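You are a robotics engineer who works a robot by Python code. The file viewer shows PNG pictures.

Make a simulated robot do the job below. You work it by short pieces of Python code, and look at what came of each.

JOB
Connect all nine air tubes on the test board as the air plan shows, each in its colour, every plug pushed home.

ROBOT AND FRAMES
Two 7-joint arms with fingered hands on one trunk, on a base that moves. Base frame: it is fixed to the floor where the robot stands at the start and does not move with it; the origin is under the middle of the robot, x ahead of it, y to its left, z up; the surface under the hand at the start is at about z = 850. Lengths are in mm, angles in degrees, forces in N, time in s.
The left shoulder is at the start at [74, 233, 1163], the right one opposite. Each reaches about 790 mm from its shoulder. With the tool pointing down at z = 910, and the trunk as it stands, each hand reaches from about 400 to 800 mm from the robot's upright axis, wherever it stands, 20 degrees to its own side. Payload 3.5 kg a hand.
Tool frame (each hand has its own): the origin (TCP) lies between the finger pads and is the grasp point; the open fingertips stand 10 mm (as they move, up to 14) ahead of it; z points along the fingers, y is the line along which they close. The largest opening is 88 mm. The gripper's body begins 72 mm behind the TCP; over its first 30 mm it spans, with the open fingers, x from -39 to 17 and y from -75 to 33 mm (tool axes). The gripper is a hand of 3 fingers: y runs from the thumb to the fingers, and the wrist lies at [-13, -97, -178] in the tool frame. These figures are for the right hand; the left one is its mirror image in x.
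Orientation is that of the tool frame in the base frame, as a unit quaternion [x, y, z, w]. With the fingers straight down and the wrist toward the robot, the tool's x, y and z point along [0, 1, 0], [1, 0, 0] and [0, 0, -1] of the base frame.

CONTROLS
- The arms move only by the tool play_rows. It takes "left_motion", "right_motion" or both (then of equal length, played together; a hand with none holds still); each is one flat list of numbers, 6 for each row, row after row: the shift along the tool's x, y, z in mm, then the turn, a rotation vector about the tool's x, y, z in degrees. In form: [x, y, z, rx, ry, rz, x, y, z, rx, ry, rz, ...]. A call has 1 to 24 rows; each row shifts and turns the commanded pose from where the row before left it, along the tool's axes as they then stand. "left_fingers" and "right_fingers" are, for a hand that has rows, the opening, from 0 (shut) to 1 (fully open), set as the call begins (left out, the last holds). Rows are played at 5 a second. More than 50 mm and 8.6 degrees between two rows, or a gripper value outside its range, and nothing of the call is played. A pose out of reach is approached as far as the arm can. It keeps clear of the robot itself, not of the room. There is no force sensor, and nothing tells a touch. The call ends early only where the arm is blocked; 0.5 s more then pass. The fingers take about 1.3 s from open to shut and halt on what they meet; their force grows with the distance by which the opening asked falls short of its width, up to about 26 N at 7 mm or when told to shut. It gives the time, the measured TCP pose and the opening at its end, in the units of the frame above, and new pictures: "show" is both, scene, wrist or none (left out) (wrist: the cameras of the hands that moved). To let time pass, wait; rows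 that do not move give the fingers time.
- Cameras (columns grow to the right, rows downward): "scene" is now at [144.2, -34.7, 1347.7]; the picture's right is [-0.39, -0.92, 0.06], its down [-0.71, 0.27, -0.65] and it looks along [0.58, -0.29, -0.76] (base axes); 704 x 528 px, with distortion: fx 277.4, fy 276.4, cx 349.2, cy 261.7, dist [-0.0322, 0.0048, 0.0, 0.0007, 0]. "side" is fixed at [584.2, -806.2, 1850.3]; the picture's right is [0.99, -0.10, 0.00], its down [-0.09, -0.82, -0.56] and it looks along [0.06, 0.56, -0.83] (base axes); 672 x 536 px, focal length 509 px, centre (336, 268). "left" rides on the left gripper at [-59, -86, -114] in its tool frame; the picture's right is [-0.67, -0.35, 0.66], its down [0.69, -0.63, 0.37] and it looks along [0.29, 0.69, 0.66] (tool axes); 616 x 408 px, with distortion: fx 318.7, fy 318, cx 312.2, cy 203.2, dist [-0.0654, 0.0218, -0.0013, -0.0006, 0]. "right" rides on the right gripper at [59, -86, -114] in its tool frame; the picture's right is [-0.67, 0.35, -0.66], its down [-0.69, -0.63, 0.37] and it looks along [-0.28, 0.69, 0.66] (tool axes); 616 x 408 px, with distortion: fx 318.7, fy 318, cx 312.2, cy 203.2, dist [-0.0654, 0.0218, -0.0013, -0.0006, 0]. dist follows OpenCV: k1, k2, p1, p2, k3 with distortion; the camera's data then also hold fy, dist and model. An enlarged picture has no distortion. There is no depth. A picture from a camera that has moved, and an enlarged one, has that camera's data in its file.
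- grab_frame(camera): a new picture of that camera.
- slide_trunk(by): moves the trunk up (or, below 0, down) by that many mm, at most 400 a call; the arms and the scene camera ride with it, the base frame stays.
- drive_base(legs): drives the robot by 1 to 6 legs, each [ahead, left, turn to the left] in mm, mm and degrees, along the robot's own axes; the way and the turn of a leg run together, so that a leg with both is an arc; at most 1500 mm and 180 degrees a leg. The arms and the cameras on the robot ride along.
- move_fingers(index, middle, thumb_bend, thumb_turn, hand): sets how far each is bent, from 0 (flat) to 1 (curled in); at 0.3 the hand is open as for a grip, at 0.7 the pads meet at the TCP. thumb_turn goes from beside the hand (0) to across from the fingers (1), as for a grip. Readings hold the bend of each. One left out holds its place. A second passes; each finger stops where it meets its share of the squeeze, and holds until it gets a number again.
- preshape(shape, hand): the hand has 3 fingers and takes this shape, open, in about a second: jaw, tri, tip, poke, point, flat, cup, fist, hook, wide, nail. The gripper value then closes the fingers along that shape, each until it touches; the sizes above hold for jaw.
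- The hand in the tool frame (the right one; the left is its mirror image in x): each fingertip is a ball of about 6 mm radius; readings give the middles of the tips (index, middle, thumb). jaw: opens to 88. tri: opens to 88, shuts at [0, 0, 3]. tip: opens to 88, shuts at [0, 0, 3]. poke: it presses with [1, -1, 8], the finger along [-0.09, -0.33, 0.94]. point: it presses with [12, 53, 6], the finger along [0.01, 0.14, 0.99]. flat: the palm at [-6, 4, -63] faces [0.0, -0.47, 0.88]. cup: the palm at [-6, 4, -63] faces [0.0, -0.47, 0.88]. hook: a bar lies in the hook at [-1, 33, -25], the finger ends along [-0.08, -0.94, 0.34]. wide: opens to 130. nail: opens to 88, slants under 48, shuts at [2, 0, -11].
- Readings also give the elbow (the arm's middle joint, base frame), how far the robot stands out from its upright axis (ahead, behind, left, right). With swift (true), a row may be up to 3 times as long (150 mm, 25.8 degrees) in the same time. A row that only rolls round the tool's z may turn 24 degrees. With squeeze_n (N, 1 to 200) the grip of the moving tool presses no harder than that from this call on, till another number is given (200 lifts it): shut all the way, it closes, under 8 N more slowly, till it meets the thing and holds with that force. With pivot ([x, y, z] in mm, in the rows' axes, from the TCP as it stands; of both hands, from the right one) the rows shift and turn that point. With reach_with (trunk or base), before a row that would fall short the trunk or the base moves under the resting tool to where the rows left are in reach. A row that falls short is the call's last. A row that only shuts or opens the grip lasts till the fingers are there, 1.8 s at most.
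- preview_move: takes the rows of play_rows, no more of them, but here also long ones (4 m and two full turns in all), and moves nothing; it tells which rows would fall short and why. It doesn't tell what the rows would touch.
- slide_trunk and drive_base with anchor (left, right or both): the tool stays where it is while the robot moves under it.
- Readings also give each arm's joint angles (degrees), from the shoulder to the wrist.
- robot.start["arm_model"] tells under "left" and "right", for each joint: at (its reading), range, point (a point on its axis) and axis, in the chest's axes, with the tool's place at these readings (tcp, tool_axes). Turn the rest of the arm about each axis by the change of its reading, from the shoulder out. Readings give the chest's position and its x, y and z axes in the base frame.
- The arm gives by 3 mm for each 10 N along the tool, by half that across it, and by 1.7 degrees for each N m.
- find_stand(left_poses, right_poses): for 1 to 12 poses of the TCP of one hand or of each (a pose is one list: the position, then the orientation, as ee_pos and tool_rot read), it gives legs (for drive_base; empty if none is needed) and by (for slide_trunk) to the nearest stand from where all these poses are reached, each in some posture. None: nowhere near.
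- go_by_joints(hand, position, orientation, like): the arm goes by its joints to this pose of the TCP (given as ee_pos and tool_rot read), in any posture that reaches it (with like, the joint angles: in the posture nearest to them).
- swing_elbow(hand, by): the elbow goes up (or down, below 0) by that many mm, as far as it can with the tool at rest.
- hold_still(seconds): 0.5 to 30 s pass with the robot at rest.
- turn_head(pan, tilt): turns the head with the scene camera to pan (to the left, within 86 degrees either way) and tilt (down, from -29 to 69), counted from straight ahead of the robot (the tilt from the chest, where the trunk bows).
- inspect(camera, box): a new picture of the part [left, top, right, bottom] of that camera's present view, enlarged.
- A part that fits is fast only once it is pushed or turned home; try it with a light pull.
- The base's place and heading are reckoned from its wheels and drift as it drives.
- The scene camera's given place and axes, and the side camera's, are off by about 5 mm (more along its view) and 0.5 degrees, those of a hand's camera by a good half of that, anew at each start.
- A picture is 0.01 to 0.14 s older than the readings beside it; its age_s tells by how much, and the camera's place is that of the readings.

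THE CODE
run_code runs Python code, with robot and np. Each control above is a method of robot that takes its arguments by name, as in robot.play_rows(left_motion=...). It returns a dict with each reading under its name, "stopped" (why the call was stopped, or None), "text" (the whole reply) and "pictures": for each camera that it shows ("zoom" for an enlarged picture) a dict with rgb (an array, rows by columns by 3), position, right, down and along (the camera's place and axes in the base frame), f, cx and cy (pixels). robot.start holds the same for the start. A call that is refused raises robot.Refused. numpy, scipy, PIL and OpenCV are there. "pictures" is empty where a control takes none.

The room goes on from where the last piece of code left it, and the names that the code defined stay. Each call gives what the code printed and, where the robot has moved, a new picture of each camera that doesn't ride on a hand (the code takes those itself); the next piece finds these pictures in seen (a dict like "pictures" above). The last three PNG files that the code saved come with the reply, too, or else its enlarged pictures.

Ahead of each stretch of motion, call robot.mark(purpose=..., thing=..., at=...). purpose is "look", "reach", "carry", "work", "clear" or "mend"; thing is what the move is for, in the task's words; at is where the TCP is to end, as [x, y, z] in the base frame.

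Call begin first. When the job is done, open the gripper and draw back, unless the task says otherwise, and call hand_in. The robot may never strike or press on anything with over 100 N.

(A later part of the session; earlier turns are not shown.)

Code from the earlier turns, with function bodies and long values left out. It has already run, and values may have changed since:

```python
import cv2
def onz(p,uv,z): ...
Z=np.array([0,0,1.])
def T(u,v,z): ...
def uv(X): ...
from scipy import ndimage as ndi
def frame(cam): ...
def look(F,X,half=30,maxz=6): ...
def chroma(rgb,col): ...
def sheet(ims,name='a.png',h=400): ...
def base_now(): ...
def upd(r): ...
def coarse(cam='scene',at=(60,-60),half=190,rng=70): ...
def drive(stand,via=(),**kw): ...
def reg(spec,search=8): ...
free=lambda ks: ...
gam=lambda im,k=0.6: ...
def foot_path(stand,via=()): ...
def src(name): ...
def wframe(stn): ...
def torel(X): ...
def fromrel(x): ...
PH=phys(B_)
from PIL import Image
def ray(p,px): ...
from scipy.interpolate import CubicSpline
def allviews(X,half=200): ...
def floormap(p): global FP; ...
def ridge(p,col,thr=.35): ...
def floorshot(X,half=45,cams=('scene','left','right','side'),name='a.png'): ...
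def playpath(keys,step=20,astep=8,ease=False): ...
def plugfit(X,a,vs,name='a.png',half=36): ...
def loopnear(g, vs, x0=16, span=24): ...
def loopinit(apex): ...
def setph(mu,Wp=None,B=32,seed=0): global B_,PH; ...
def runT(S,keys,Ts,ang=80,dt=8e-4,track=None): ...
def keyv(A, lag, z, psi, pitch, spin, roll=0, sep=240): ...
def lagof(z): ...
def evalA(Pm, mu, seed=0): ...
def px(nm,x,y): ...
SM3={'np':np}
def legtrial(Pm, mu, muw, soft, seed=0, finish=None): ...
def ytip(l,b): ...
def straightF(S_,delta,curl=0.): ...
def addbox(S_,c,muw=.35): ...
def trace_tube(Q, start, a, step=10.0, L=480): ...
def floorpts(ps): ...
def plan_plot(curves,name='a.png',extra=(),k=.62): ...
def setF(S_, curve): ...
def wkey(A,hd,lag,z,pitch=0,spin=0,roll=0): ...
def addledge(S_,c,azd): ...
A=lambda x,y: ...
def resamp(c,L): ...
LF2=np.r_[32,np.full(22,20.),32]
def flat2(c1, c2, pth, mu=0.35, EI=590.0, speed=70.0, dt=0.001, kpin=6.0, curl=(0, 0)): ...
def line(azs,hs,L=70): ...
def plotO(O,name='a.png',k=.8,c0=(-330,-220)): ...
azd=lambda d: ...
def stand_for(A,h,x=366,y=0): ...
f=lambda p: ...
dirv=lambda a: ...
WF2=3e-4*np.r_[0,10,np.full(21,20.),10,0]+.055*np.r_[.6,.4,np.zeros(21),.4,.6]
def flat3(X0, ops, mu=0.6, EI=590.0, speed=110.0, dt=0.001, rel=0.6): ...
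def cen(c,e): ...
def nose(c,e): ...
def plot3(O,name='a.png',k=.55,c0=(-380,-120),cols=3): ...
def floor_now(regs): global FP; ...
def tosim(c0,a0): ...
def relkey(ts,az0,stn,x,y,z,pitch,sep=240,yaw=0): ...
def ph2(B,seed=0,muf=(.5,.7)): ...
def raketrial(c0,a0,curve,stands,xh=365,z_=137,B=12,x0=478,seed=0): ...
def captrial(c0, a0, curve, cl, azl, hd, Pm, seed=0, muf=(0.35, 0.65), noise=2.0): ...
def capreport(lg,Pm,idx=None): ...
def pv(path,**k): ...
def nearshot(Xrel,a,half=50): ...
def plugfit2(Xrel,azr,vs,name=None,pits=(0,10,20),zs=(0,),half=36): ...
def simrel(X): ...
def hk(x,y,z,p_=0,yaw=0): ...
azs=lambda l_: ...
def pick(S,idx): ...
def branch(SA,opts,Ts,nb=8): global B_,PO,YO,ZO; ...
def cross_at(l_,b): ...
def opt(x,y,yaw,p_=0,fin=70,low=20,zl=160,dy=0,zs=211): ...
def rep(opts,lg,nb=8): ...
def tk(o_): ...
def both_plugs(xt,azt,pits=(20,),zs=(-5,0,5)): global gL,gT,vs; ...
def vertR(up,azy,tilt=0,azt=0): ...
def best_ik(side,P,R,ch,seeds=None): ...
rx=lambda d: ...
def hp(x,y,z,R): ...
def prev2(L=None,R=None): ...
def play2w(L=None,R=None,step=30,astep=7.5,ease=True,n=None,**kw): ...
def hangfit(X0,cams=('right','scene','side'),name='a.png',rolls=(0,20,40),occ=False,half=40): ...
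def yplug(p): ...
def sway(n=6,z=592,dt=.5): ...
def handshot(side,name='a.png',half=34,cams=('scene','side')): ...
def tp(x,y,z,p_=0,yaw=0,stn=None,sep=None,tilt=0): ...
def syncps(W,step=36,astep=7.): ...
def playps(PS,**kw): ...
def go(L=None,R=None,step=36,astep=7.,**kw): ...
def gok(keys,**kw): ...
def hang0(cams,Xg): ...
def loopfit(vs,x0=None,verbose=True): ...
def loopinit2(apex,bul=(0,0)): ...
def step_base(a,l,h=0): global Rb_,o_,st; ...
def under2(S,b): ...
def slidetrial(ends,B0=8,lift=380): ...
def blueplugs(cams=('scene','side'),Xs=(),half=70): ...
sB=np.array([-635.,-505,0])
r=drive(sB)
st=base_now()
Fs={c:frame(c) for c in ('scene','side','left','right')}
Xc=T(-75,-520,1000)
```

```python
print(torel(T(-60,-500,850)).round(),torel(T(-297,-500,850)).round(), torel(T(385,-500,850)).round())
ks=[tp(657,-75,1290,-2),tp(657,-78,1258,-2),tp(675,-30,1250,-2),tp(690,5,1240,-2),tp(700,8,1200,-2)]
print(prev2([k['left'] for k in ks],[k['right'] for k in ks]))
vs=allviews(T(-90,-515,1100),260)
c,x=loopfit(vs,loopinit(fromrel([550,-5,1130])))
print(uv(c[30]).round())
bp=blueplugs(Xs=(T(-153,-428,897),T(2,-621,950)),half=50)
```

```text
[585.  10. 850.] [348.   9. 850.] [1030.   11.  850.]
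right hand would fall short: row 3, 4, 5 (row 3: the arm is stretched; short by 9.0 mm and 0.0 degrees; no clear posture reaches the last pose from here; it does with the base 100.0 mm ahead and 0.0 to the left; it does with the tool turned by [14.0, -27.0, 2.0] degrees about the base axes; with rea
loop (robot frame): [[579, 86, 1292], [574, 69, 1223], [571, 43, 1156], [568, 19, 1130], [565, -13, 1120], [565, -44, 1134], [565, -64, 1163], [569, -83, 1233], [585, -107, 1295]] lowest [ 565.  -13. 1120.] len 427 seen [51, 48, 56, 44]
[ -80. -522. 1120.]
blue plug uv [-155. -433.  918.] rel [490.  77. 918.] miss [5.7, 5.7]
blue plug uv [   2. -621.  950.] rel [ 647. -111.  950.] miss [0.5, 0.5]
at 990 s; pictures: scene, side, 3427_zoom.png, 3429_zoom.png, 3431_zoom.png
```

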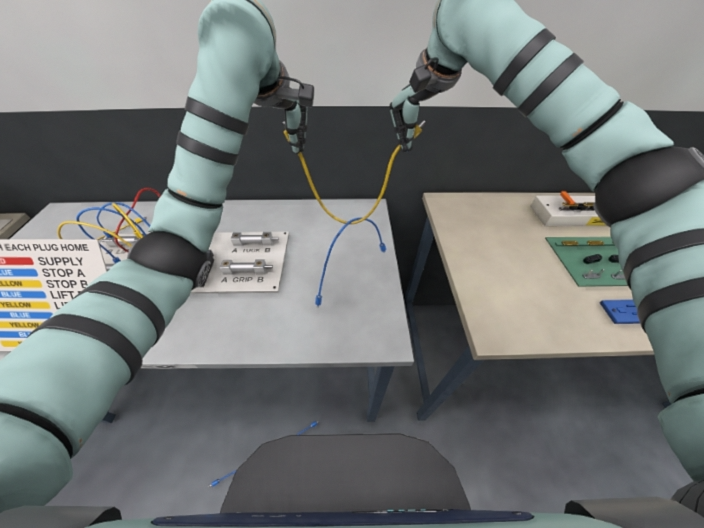

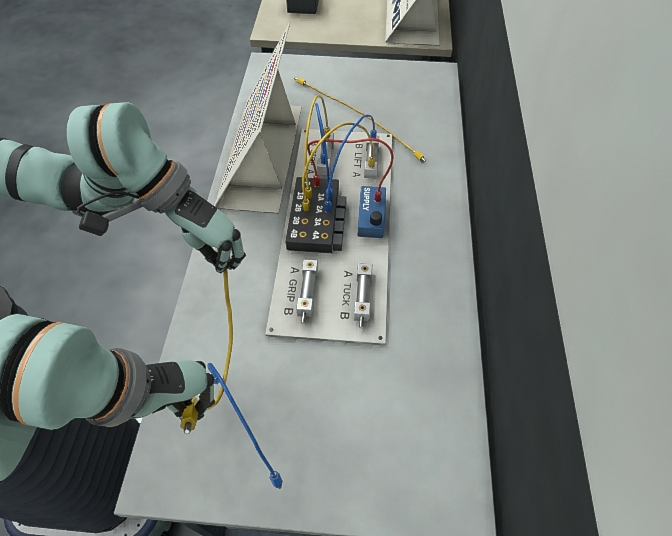

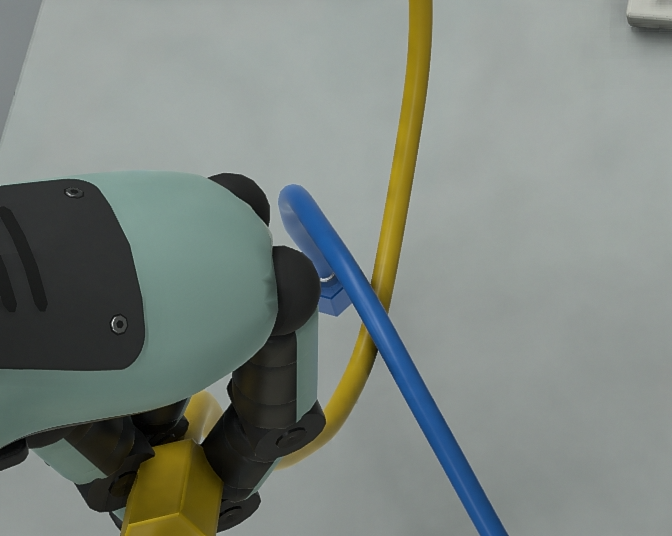

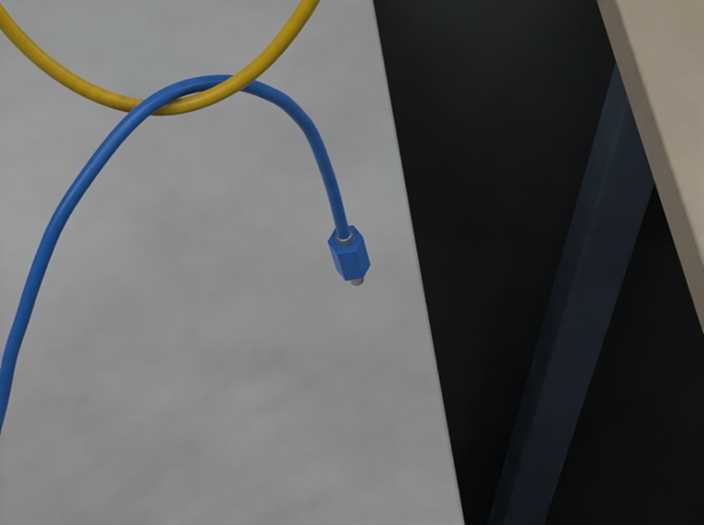

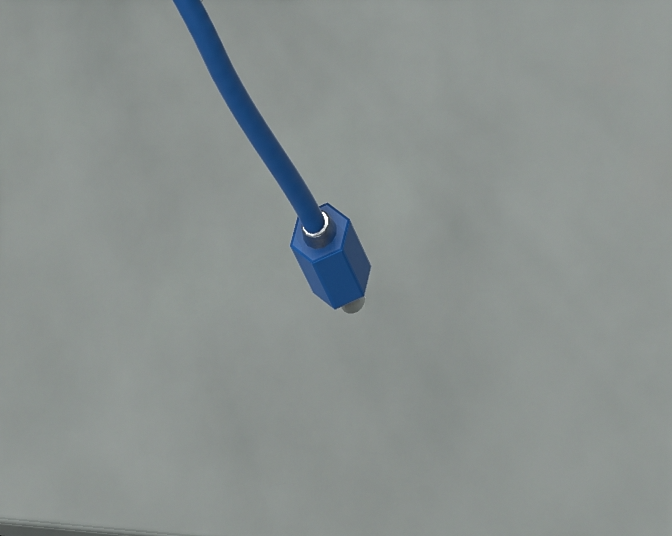

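```python
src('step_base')
robot.mark(purpose='mend',thing='blue air tube, laying it on the bench',at=[float(v) for v in T(15,-420,1257)])
step_base(85,0,0)
st=base_now();o_,Rb_=wframe(st);print(st)
gok([tp(575,-15,1256,-2)],step=20)
bp=blueplugs(Xs=(T(-70,-432,875),T(87,-621,915)),half=50)
Fs={c:frame(c) for c in ('scene','side')}
sheet([gam(look(Fs['scene'],T(0,-520,1000),300)['rgb'],.8),gam(look(Fs['side'],T(0,-520,1000),300)['rgb'],.8)],'a.png',520)
```

```text
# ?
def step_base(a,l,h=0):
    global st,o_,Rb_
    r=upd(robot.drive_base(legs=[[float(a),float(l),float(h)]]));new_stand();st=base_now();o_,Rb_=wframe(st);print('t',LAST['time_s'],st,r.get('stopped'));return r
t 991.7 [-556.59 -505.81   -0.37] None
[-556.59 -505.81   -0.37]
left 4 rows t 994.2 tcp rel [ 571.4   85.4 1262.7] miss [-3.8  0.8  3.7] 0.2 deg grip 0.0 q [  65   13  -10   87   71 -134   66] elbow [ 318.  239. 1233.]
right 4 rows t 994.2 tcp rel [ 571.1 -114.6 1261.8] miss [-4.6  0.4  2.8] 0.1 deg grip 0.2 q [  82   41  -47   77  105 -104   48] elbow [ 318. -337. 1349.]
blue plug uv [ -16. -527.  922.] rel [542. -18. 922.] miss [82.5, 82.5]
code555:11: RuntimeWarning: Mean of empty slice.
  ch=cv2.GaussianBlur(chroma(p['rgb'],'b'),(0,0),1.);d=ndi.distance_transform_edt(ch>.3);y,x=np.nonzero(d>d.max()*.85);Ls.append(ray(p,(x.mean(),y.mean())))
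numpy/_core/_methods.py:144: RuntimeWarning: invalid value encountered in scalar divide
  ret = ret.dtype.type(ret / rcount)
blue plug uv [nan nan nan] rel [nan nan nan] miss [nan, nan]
at 998 s; pictures: scene, side, a.png
```

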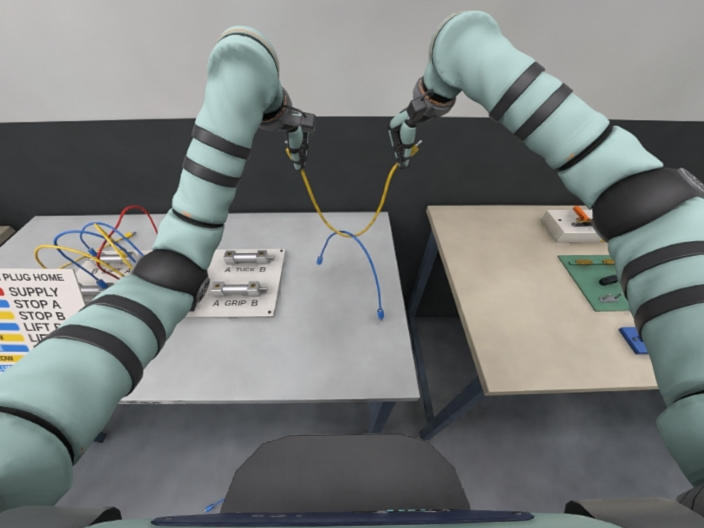

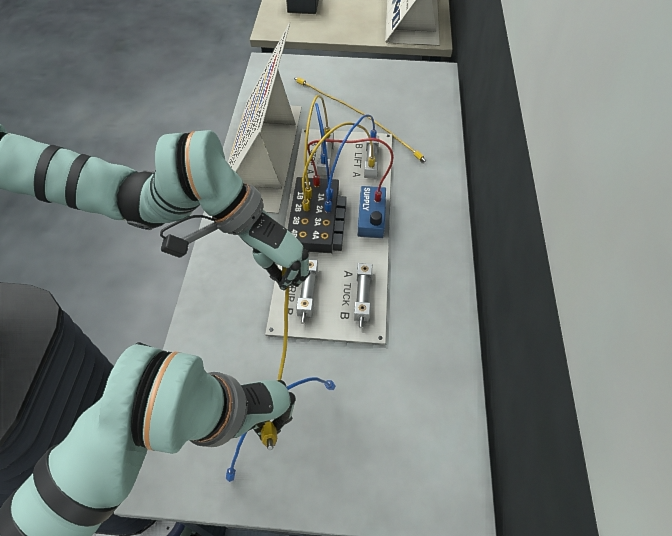

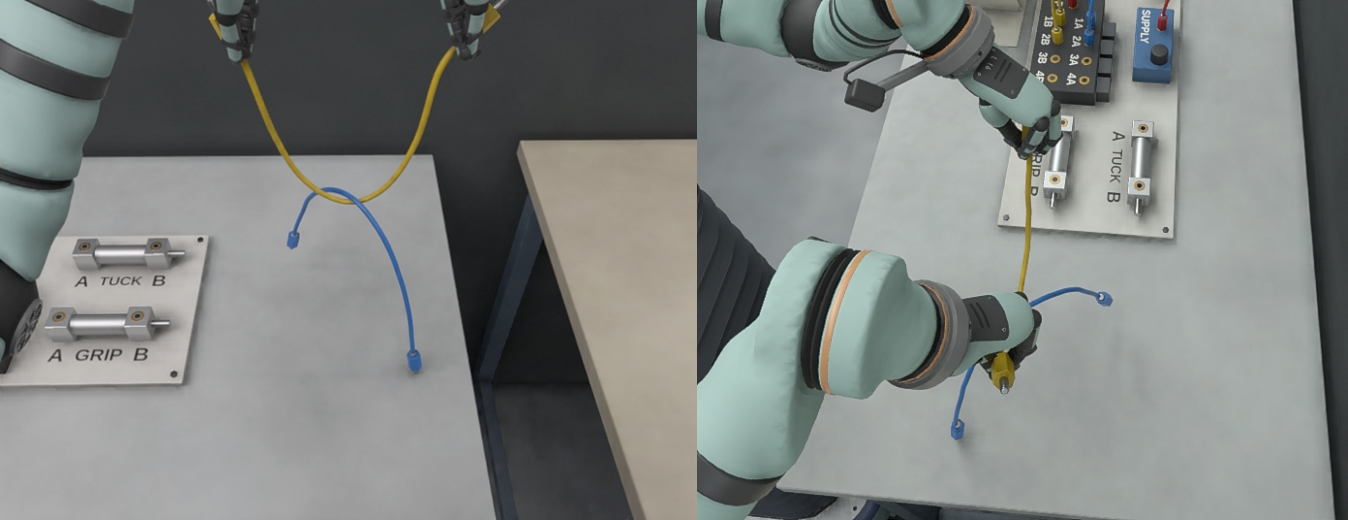

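```python
Fs={c:frame(c) for c in ('scene','side')}
Image.fromarray(Fs['scene']['rgb']).save('b.png')
def tri_px(Fs,px):
    Ls=[ray(Fs[c],q) for c,q in px.items()]
    A_=sum(np.eye(3)-np.outer(d,d)/(d@d) for o,d in Ls);b=sum((np.eye(3)-np.outer(d,d)/(d@d))@o for o,d in Ls);return np.linalg.solve(A_,b)
Xn=tri_px(Fs,{'scene':(380,314),'side':(230,474)});Xf=tri_px(Fs,{'scene':(320,260),'side':(330,385)})
print(uv(Xn).round(),uv(Xf).round())
bp=blueplugs(Xs=(Xn,Xf),half=40)
bp=blueplugs(Xs=bp,half=40)
```

```text
[ -93. -602.  884.] [  72. -435.  919.]
blue plug uv [ -80. -604.  873.] rel [478. -95. 873.] miss [1.8, 1.8]
blue plug uv [  94. -438.  911.] rel [651.  72. 911.] miss [0.9, 0.9]
blue plug uv [ -80. -604.  873.] rel [478. -95. 873.] miss [1.8, 1.8]
blue plug uv [  94. -438.  911.] rel [651.  72. 911.] miss [0.9, 0.9]
at 1000 s; pictures: b.png
```

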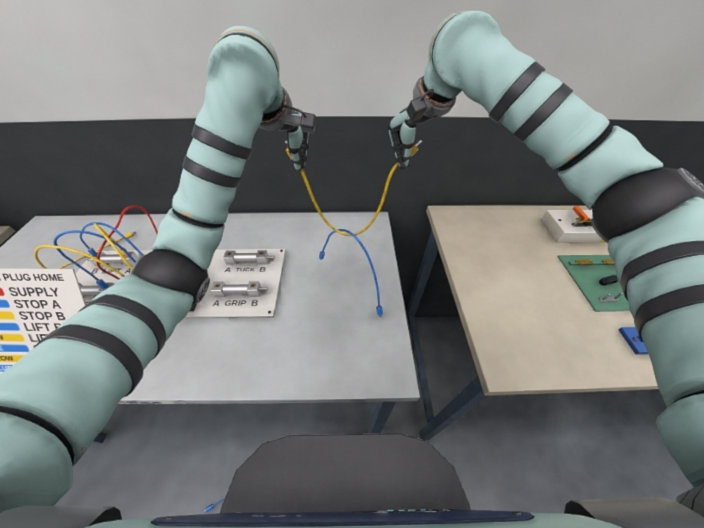

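```python
gok([tp(577,-17,1244,-2),tp(603,-50,1230,-2),tp(615,-52,1212,-2)],step=14)
def b2shot(guess,name='a.png',ctr=None,half=330):
    Fs={c:frame(c) for c in ('scene','side')}
    ctr=T(-40,-520,960) if ctr is None else ctr
    sheet([gam(look(Fs['scene'],ctr,half)['rgb'],.8),gam(look(Fs['side'],ctr,half)['rgb'],.8)],name,520)
    try: return blueplugs(Xs=guess,half=60)
    except Exception as e: print(e)
bp=b2shot((T(-80,-604,873),T(145,-500,880)))
```

```text
left 9 rows t 1002.9 tcp rel [ 615.4   48.  1215.1] miss [0.1 0.1 0.1] 0.5 deg grip 0.0 q [  68   13  -20   72   60 -110   56] elbow [ 319.  230. 1241.]
right 9 rows t 1002.9 tcp rel [ 615.9 -152.7 1215.1] miss [ 0.1 -1.2  0.1] 0.3 deg grip 0.2 q [ 78  38 -46  64  98 -97  32] elbow [ 318. -330. 1326.]
blue plug uv [ -37. -572.  824.] rel [520. -63. 824.] miss [74.6, 74.6]
blue plug uv [ 174. -516.  865.] rel [731.  -6. 865.] miss [0.9, 0.9]
at 1003 s; pictures: scene, side, a.png
```

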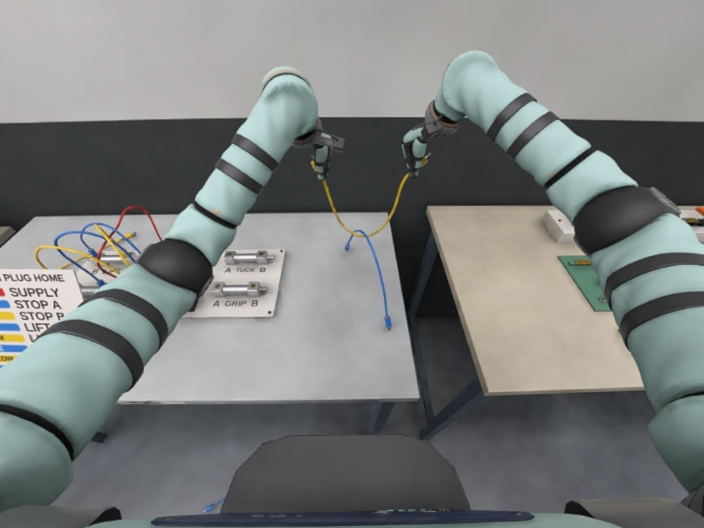

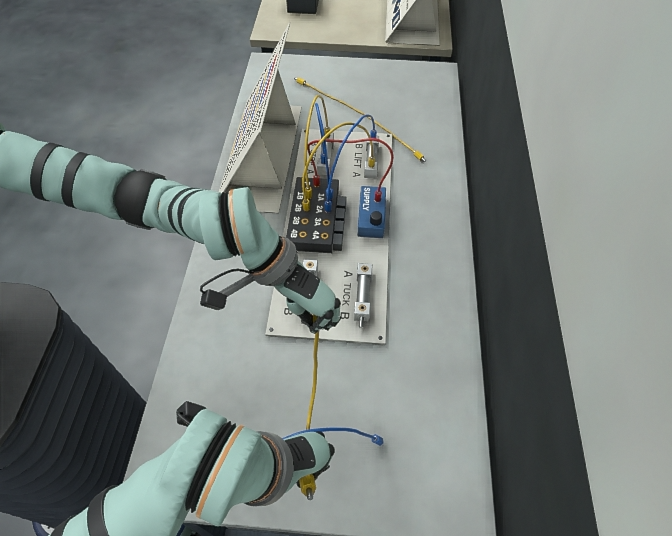

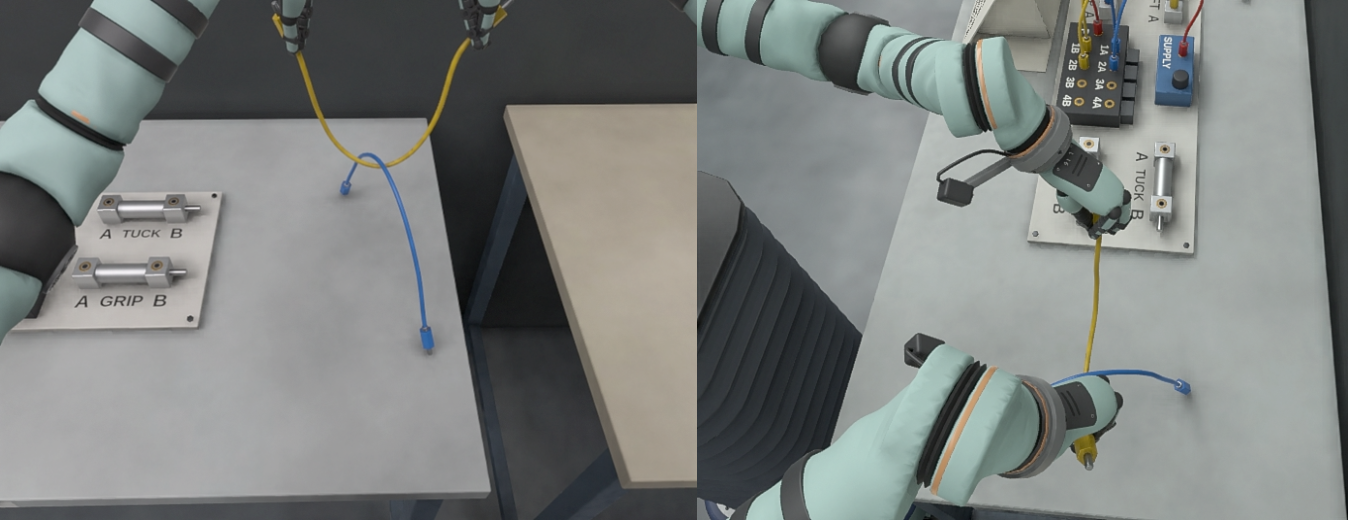

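```python
gok([tp(612,0,1214,-2),tp(605,48,1210,-2),tp(595,55,1170,-2)],step=18)
bp=b2shot((T(-150,-540,865),T(200,-430,865)),ctr=T(0,-480,930))
```

```text
left 11 rows t 1006.1 tcp rel [ 593.9  156.1 1172.9] miss [-1.2  1.3 -0.1] 0.4 deg grip 0.0 q [  54   23  -15   86   65 -112   51] elbow [ 286.  306. 1193.]
right 11 rows t 1006.1 tcp rel [ 595.4  -42.2 1173.4] miss [-0.1  2.4  0.4] 0.4 deg grip 0.2 q [ 79  26 -52  65  90 -93  43] elbow [ 331. -271. 1309.]
blue plug uv [-125. -600.  866.] rel [432. -91. 866.] miss [1.4, 1.4]
blue plug uv [ 167. -350.  867.] rel [723. 161. 867.] miss [0.3, 0.3]
at 1006 s; pictures: scene, side, a.png
```

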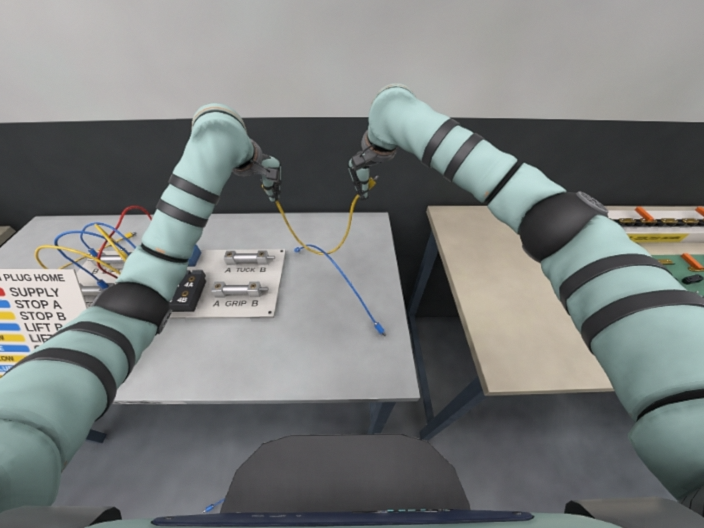

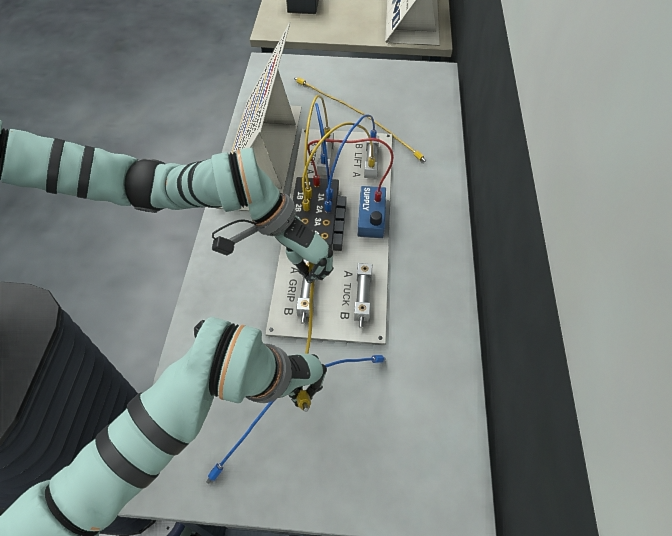

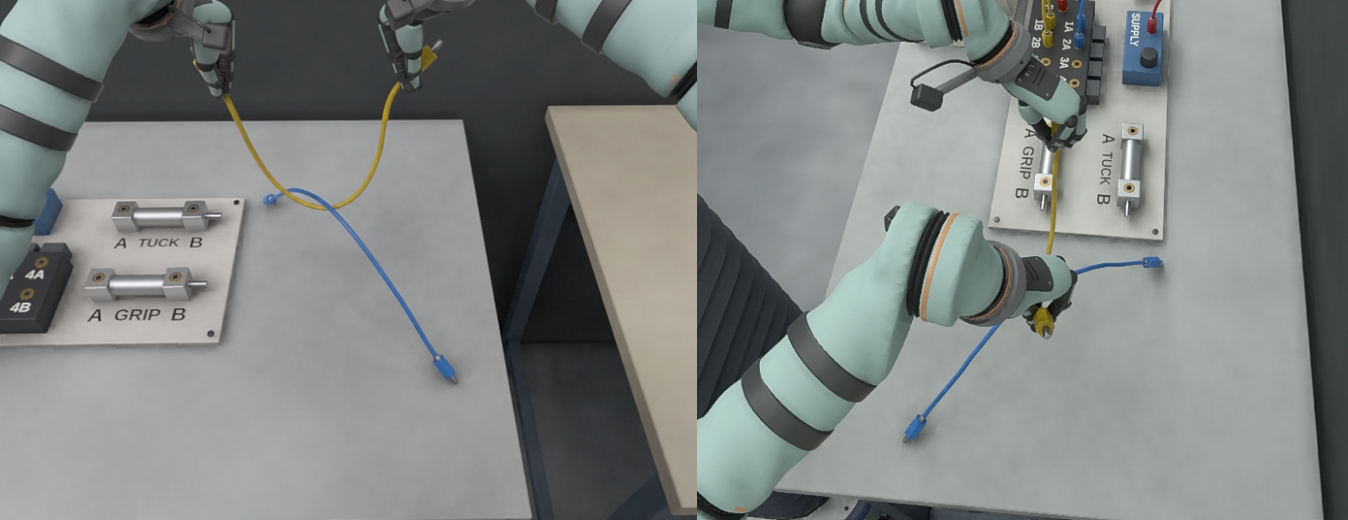

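```python
import inspect as _i
try:
    if isinstance(SM3,str): print(SM3[:7000])
    else: 
        print(SM3, [k for k in dir(SM3) if not k.startswith('_')][:60])
except Exception as e: print(e)
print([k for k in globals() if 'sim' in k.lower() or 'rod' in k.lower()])
```

```text
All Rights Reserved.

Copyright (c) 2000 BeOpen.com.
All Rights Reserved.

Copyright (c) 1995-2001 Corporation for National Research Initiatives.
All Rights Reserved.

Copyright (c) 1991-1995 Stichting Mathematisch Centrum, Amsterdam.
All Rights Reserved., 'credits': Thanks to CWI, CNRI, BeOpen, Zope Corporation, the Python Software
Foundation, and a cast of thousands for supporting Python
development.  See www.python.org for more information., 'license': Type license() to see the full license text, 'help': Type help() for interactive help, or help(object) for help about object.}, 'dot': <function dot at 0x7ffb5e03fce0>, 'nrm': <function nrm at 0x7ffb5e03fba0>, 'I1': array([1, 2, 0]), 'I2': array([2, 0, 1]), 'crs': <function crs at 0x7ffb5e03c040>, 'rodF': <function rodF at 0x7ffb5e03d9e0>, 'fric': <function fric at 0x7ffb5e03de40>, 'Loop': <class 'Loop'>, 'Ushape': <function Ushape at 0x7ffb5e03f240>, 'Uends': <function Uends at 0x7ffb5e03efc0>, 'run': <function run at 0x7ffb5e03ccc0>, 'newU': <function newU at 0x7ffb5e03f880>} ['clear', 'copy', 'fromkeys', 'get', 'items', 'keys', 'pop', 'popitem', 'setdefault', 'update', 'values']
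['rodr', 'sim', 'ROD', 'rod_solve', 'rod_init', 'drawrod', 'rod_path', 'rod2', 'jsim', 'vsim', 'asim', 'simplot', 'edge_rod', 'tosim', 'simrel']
at 1006 s; pictures: none, as the robot has not moved
```

```python
gok([tp(600,0,1160,-2),tp(562,-26,1098,-2),tp(535,-42,1062,-2)],step=18)
bp=b2shot((T(-130,-602,858),T(270,-400,858)),ctr=T(40,-500,900))
```

```text
left 14 rows t 1009.8 tcp rel [ 534.3   56.4 1065.2] miss [-1.2 -1.4  0.2] 0.4 deg grip 0.0 q [  42   14  -28   93   48 -104   59] elbow [ 244.  268. 1125.]
right 14 rows t 1009.8 tcp rel [ 535.2 -141.8 1064.3] miss [-0.5 -0.2 -0.7] 0.4 deg grip 0.2 q [ 57  43 -51  90  82 -85  43] elbow [ 277. -382. 1231.]
blue plug uv [-114. -680.  818.] rel [ 444. -171.  818.] miss [54.5, 54.5]
blue plug uv [nan nan nan] rel [nan nan nan] miss [nan, nan]
at 1011 s; pictures: scene, side, a.png
```

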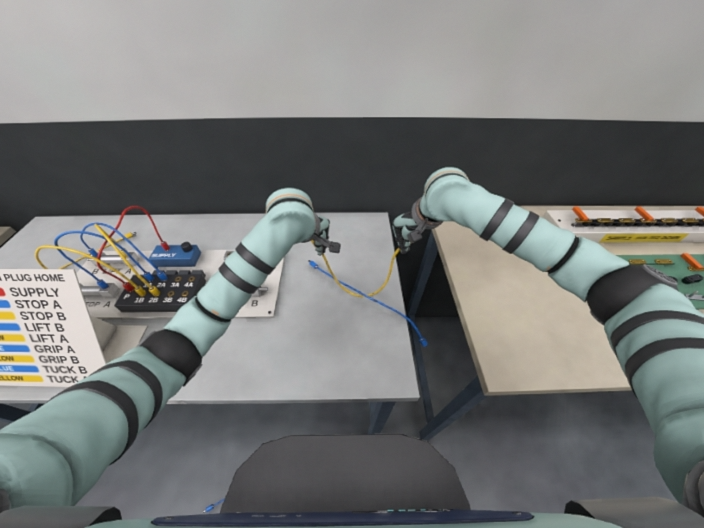

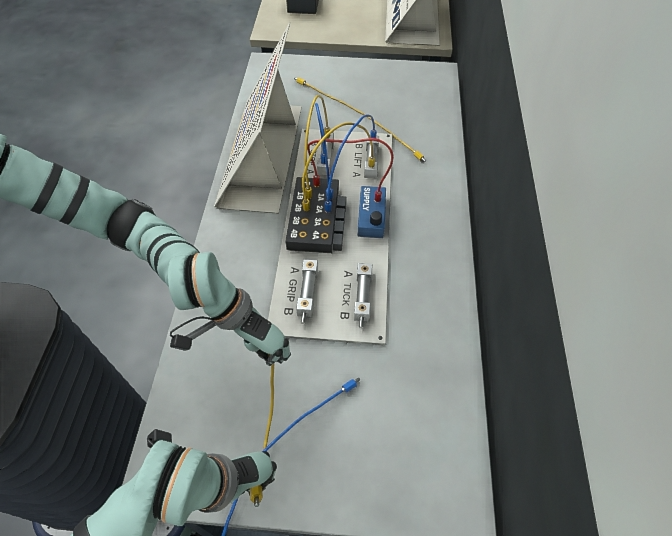

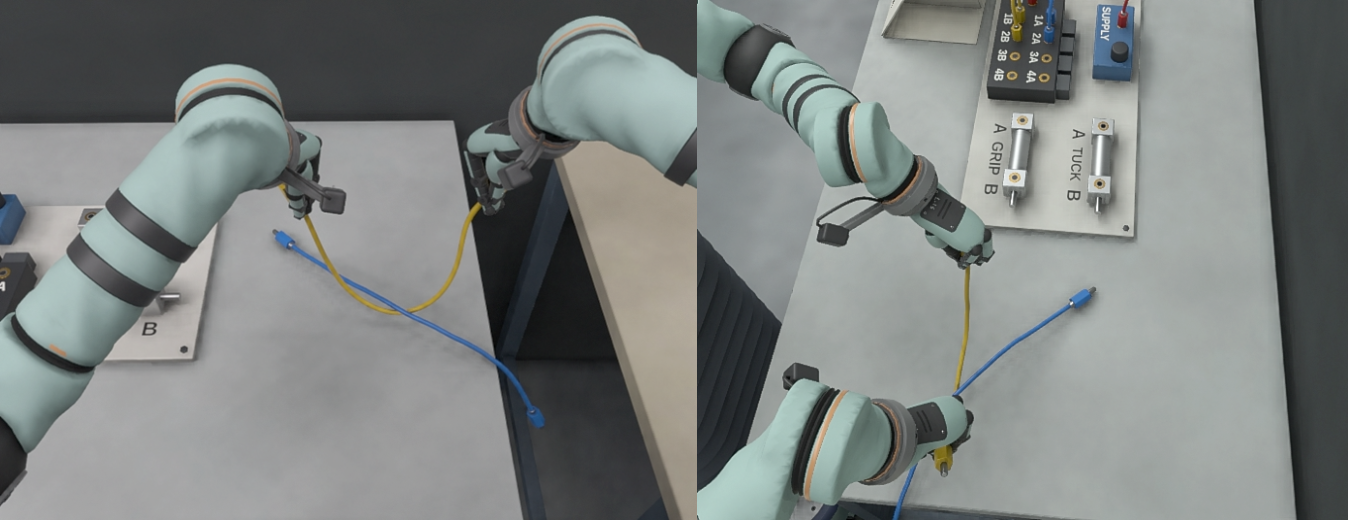

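```python
Fs={c:frame(c) for c in ('scene','side','left','right')}
sheet([gam(Fs['left']['rgb'],.7),gam(Fs['right']['rgb'],.7)],'a.png',480)
sheet([gam(look(Fs['scene'],T(-80,-660,850),160)['rgb'],.7)],'b.png',600)
print(uv(onz(Fs['scene'],(315,265),857)).round(),uv(onz(Fs['scene'],(408,319),852)).round())
```

```text
[ 108. -413.  857.] [ -90. -683.  852.]
at 1011 s; pictures: a.png, b.png
```

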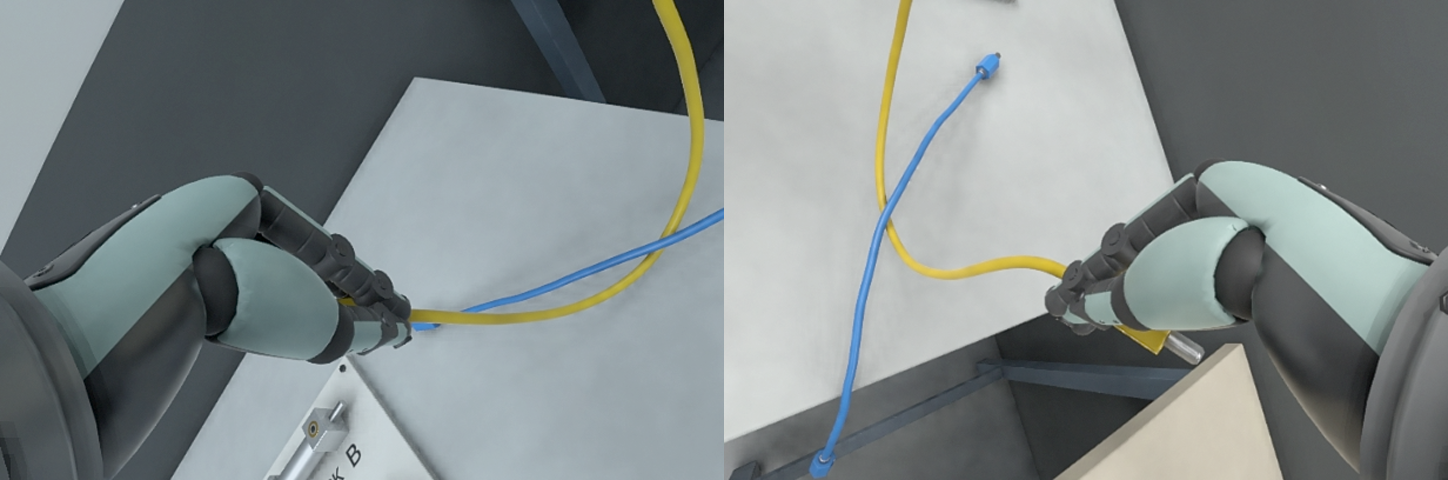

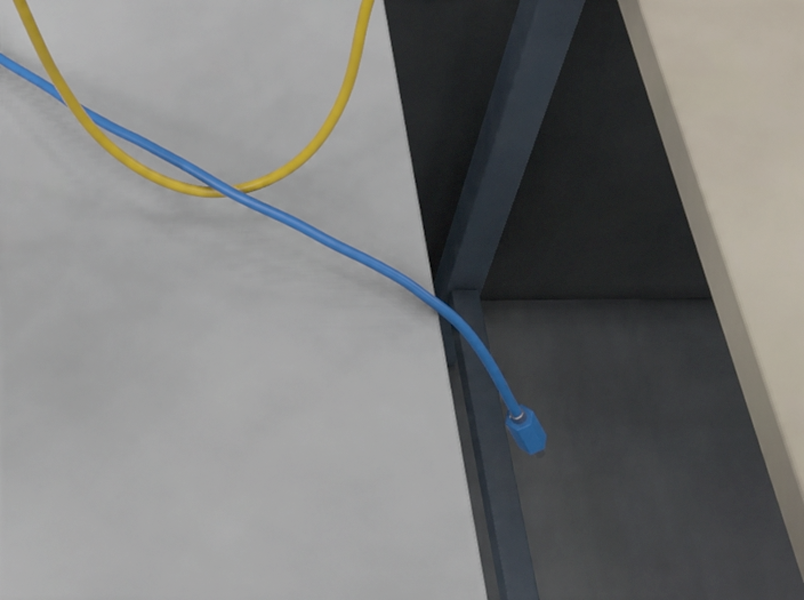

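```python
import dis
print(LF2,WF2.round(5),WF2.sum())
import linecache
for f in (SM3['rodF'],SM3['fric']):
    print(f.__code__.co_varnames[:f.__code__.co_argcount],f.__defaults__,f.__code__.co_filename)
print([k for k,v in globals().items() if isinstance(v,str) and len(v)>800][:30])
print(PH.keys(), {k:(np.round(np.percentile(v,[10,50,90]),3) if hasattr(v,'shape') else v) for k,v in PH.items()})
```

```text
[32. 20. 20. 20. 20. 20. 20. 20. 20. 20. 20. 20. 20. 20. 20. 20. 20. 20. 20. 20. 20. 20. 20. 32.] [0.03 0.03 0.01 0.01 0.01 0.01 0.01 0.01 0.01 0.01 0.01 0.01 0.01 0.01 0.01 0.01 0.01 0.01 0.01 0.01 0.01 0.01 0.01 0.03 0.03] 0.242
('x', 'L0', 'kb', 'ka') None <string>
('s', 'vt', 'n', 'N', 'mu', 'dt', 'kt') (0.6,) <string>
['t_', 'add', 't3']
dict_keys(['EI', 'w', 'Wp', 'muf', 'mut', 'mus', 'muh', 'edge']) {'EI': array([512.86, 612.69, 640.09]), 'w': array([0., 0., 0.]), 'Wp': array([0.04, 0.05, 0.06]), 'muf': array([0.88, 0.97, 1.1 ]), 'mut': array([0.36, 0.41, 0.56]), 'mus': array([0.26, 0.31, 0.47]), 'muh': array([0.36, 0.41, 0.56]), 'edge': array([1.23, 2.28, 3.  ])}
at 1011 s; pictures: none, as the robot has not moved
```

```python
def benchsim(X0,keys,Ts,mub,mut,EI=600.,dt=5e-4,Rl=52.,log=None):
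    # X0 (25,3) in (u,v,h); keys: (B,K,3) apex centre of a rigid loop in the v-h plane
    B=len(keys);X=np.repeat(X0[None],B,0).astype(float);kb=np.ones((B,1))*EI/np.r_[10,np.full(21,20.),10];m=np.maximum(WF2/9810,1.2e-6)[:,None];v=X*0;sF=X*0;rad=np.r_[4.,8,np.full(21,3.),8,4]
    sC=np.zeros((3,B,3));bi=np.arange(B);out=[];tt=np.linspace(0,1,21)[:-1];J=np.repeat(np.arange(24),20);TT=np.tile(tt,24);RR=np.where((J==0)|(J==23),8.,3.);RR[(J==1)&(TT<.15)]=5.5;RR[(J==22)&(TT>.85)]=5.5
    def fr(s,vr,n,N,mu):
        s=s+vr*dt;s=s-n*(s*n).sum(-1,keepdims=True);f=-.25*s;a=np.linalg.norm(f,axis=-1)+1e-12;k=np.minimum(1,mu*N/a)[...,None];return s*k,f*k
    it=0;idx=[None]*3;info=None
    for k in range(len(Ts)):
        n_=int(Ts[k]/dt);va=(keys[:,k+1]-keys[:,k])/Ts[k]
        for i in range(n_):
            A=keys[:,k]+va*i*dt;f=SM3['rodF'](X,LF2,kb,1.);f[...,2]-=WF2
            on=(X[...,1]>-678)&(X[...,0]>-297)&(X[...,2]>-6);N=np.maximum(0,(rad-X[...,2])*.15-v[...,2]*4e-4)*on*(X[...,2]<rad);f[...,2]+=N;sF,ft=fr(sF,v,Z,N,mub[:,None]);f+=ft
            def dist(P,o):
                if o==0:
                    c=A+[0,0,Rl];c=c[:,None] if P.ndim==3 else c;d=P-c;r=d*[0,1,1];up=r[...,2]>0;r[...,2]=np.where(up,0,r[...,2]);q=r/(np.linalg.norm(r,axis=-1,keepdims=True)+1e-9)*Rl;q[...,2]=np.where(up,d[...,2],q[...,2]);return d-q
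                if o==1: return (P-[0,-678,-1])*[0,1,1]
                return (P-[-297,0,-1])*[1,0,1]
            if it%8==0:
                P=X[:,J]*(1-TT)[:,None]+X[:,J+1]*TT[:,None]
                for o in range(3): idx[o]=(np.linalg.norm(dist(P,o),axis=-1)-RR).argmin(1)
            NN=[]
            for o in range(3):
                j=J[idx[o]];t=TT[idx[o]][:,None];P=X[bi,j]*(1-t)+X[bi,j+1]*t;vp=v[bi,j]*(1-t)+v[bi,j+1]*t-(va if o==0 else 0);d=dist(P,o);ds=np.linalg.norm(d,axis=-1)+1e-9;nn=d/ds[:,None]
                tg=X[bi,j+1]-X[bi,j];tg/=np.linalg.norm(tg,axis=1,keepdims=True);nn=nn-tg*(nn*tg).sum(1,keepdims=True)*(RR[idx[o]]!=5.5)[:,None];nn/=np.linalg.norm(nn,axis=1,keepdims=True)+1e-9
                pen=RR[idx[o]]+(3 if o==0 else 1)-ds;Nc=np.maximum(0,pen*.15-(vp*nn).sum(1)*3e-4)*(pen>0);sC[o],ft=fr(sC[o],vp,nn,Nc,mut if o==0 else mub);F=nn*Nc[:,None]+ft;f[bi,j]+=F*(1-t);f[bi,j+1]+=F*t;NN.append(Nc)
            lap=np.concatenate([v[:,1:2]-v[:,:1],v[:,2:]-2*v[:,1:-1]+v[:,:-2],v[:,-2:-1]-v[:,-1:]],1);v=(v+dt*(f+1.5e-4*lap)/m)/(1+dt*5);X=X+v*dt;it+=1
        out.append((X.copy(),(J[idx[0]]+TT[idx[0]]-1)*20+13,NN[0]))
    return out
def hexes(X): return (X[:,0]*19+X[:,1]*13)/32,(X[:,24]*19+X[:,23]*13)/32
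def resamp(P):
    P=np.array(P,float);s=np.r_[0,np.cumsum(np.linalg.norm(np.diff(P,axis=0),axis=1))];c=CubicSpline(s,P);ss=np.linspace(-20,s[-1]+60,600);C=c(ss);l=np.r_[0,np.cumsum(np.linalg.norm(np.diff(C,axis=0),axis=1))];l-=np.interp(0,ss,l);q=np.r_[0,np.cumsum(LF2)]-13
    return np.c_[[np.interp(q,l,C[:,k]) for k in range(3)]].T
def rep(lg,sel=slice(None)):
    for X,s,N in lg:
        a,b=hexes(X[sel]);print('  s',s[sel].round().astype(int),'N',N[sel].round(2),'| far',np.median(a,0).round(),'near',b.round().astype(int).tolist())
vs=allviews(T(-20,-560,900),200);c,x=loopfit(vs,loopinit(fromrel([525,-42,895])));ap=uv(c[torel(c)[:,2].argmin()])-[0,0,849.4];print(ap.round())
import time
X0=resamp([(108,-413,8),(60,-470,20),(ap[0],ap[1]-14,ap[2]+9),(-62,-625,27),(-90,-683,3),(-115,-735,-48),(-128,-760,-105)])
mub=np.array([.4,.6,.8,1.,.6,1.]);mut=np.array([.4,.4,.4,.4,.3,.3])
def tryp(P,Ts,X0=X0):
    t0=time.time();lg=benchsim(X0,np.repeat(np.array(P,float)[None],len(mub),0),Ts,mub,mut);rep(lg);print('t %.1f'%(time.time()-t0));return lg
lg=tryp([ap,ap,ap+[-10,-20,90],ap+[-10,-20,220],ap+[30,90,230]],[.6,1.,1.2,1.2])
```

```text
loop (robot frame): [[536, 56, 1062], [530, 38, 994], [526, 10, 929], [521, -14, 904], [518, -45, 894], [517, -76, 906], [517, -97, 933], [524, -113, 1003], [543, -133, 1065]] lowest [518. -45. 894.] len 422 seen [52, 48, 56, 29]
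[ -39. -554.   44.]
  s [208 210 211 211 209 210] N [0.09 0.09 0.09 0.09 0.09 0.09] | far [ 103. -412.    6.] near [[-114, -741, -105], [-113, -740, -104], [-112, -741, -103], [-111, -741, -103], [-113, -740, -104], [-111, -740, -103]]
  s [187 187 188 184 178 167] N [0.26 0.27 0.27 0.27 0.28 0.33] | far [  13. -457.   16.] near [[-91, -706, -94], [-93, -706, -94], [-94, -707, -94], [-95, -707, -98], [-98, -708, -110], [-98, -709, -113]]
  s [182 185 181 168 158  98] N [0.31 0.26 0.27 0.27 0.28 0.17] | far [  -3. -451.  156.] near [[-81, -682, 17], [-79, -681, 19], [-81, -683, 15], [-84, -685, 7], [-80, -690, -12], [-83, -693, -73]]
  s [170 183 170 176  -7  -7] N [0.23 0.24 0.23 0.22 0.   0.  ] | far [  46. -351.  168.] near [[-67, -549, 18], [-50, -568, 30], [-67, -549, 18], [-65, -563, 17], [-75, -736, -133], [-84, -733, -421]]
t 11.1
at 1011 s; pictures: 3521_zoom.png, 3522_zoom.png
```

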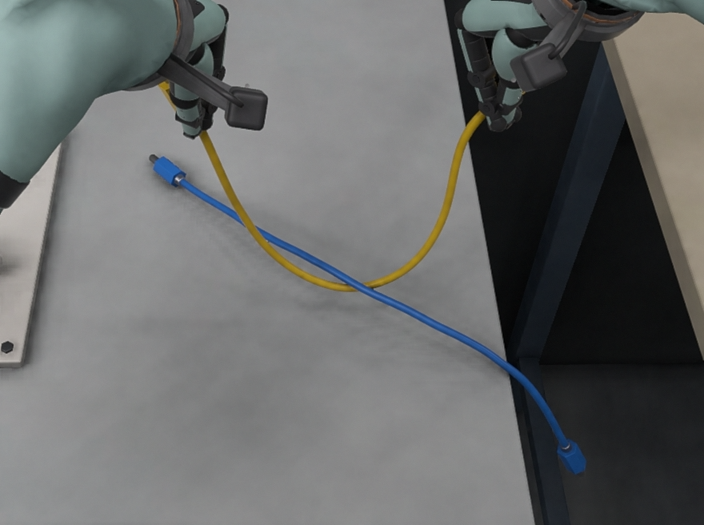

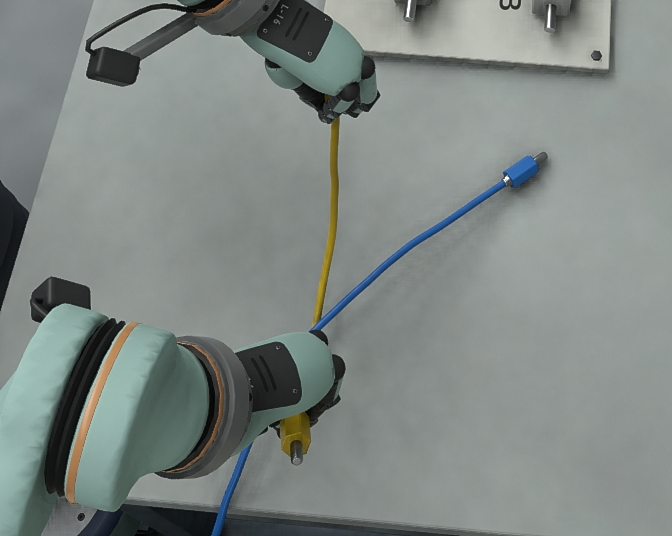

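```python
Xn=blueplugs(cams=('scene','right'),Xs=(T(-115,-745,765),),half=45)
hap=lambda x,y,z:np.array([x-556.6-12,y-505.8-3,z-171-849.4])
Xa=resamp([(-80,-604,24),(-62,-587,110),(-35,-561,200),(9,-519,244),(55,-475,210),(82,-449,130),(94,-438,62)][::-1])
P=[hap(575,-15,1256),hap(575,-15,1256),hap(577,-17,1244),hap(603,-50,1230),hap(615,-52,1212),hap(615,-52,1212),hap(612,0,1214),hap(605,48,1210),hap(595,55,1170),hap(595,55,1170),hap(600,0,1160),hap(562,-26,1098),hap(535,-42,1062),hap(535,-42,1062)]
Ts=[.8,.3,.7,.5,.5,.7,.7,.6,.5,.8,1.1,.7,.6]
mub=np.repeat([.3,.45,.6,.8,1.],3);mut=np.tile([.3,.45,.6],5)
lg=benchsim(Xa,np.repeat(np.array(P)[None],len(mub),0),Ts,mub,mut)
for b in range(len(mub)):
    print(mub[b],mut[b],*['| s%d f%s n%s'%(lg[k][1][b],hexes(lg[k][0])[0][b].round().astype(int).tolist(),hexes(lg[k][0])[1][b].round().astype(int).tolist()) for k in (4,8,12)])
print('real: f(174,-516) n(-115,-620)| f(167,-350) n(-125,-600) | f(108,-413)')
```

```text
blue plug uv [-117. -743.  756.] rel [ 441. -235.  756.] miss [0.4, 0.4]
0.3 0.3 | s231 f[141, -464, 16] n[-56, -647, 16] | s234 f[199, -391, 13] n[-101, -586, 13] | s266 f[190, -401, 5] n[-204, -658, 6]
0.3 0.45 | s231 f[141, -464, 16] n[-57, -647, 16] | s231 f[195, -384, 13] n[-98, -589, 13] | s234 f[159, -415, 5] n[-238, -665, 5]
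0.3 0.6 | s231 f[141, -464, 16] n[-57, -647, 16] | s231 f[195, -384, 13] n[-98, -589, 13] | s232 f[159, -415, 5] n[-238, -665, 5]
0.45 0.3 | s232 f[128, -475, 16] n[-49, -639, 16] | s220 f[129, -466, 13] n[-57, -571, 13] | s173 f[123, -477, 9] n[-68, -576, 5]
0.45 0.45 | s231 f[128, -475, 16] n[-49, -639, 16] | s222 f[130, -465, 13] n[-58, -568, 13] | s182 f[121, -477, 11] n[-68, -573, 5]
0.45 0.6 | s231 f[128, -475, 16] n[-49, -639, 16] | s223 f[130, -465, 13] n[-58, -567, 13] | s192 f[127, -476, 11] n[-68, -572, 5]
0.6 0.3 | s232 f[128, -475, 16] n[-49, -639, 16] | s219 f[129, -466, 13] n[-55, -574, 13] | s167 f[117, -478, 9] n[-63, -574, 5]
0.6 0.45 | s231 f[128, -475, 16] n[-49, -639, 16] | s222 f[129, -465, 13] n[-55, -571, 13] | s175 f[117, -477, 10] n[-65, -575, 5]
0.6 0.6 | s231 f[128, -475, 16] n[-49, -639, 16] | s223 f[129, -465, 13] n[-55, -570, 13] | s180 f[118, -477, 11] n[-65, -574, 5]
0.8 0.3 | s232 f[128, -475, 16] n[-49, -639, 16] | s219 f[129, -466, 13] n[-52, -576, 13] | s166 f[117, -478, 9] n[-60, -576, 5]
0.8 0.45 | s231 f[128, -475, 16] n[-49, -639, 16] | s222 f[129, -465, 13] n[-52, -573, 13] | s171 f[117, -477, 10] n[-62, -577, 5]
0.8 0.6 | s231 f[128, -475, 16] n[-49, -639, 16] | s222 f[129, -465, 13] n[-52, -572, 13] | s176 f[118, -477, 11] n[-62, -576, 5]
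1.0 0.3 | s231 f[128, -475, 16] n[-49, -639, 16] | s218 f[129, -466, 13] n[-51, -578, 13] | s166 f[117, -478, 9] n[-58, -576, 5]
1.0 0.45 | s231 f[128, -475, 16] n[-50, -639, 16] | s222 f[129, -465, 13] n[-51, -574, 13] | s169 f[117, -477, 10] n[-60, -578, 5]
1.0 0.6 | s231 f[128, -475, 16] n[-50, -639, 16] | s222 f[129, -465, 13] n[-51, -573, 13] | s175 f[117, -477, 10] n[-60, -577, 5]
real: f(174,-516) n(-115,-620)| f(167,-350) n(-125,-600) | f(108,-413)
at 1011 s; pictures: 3524_zoom.png, 3526_zoom.png
```

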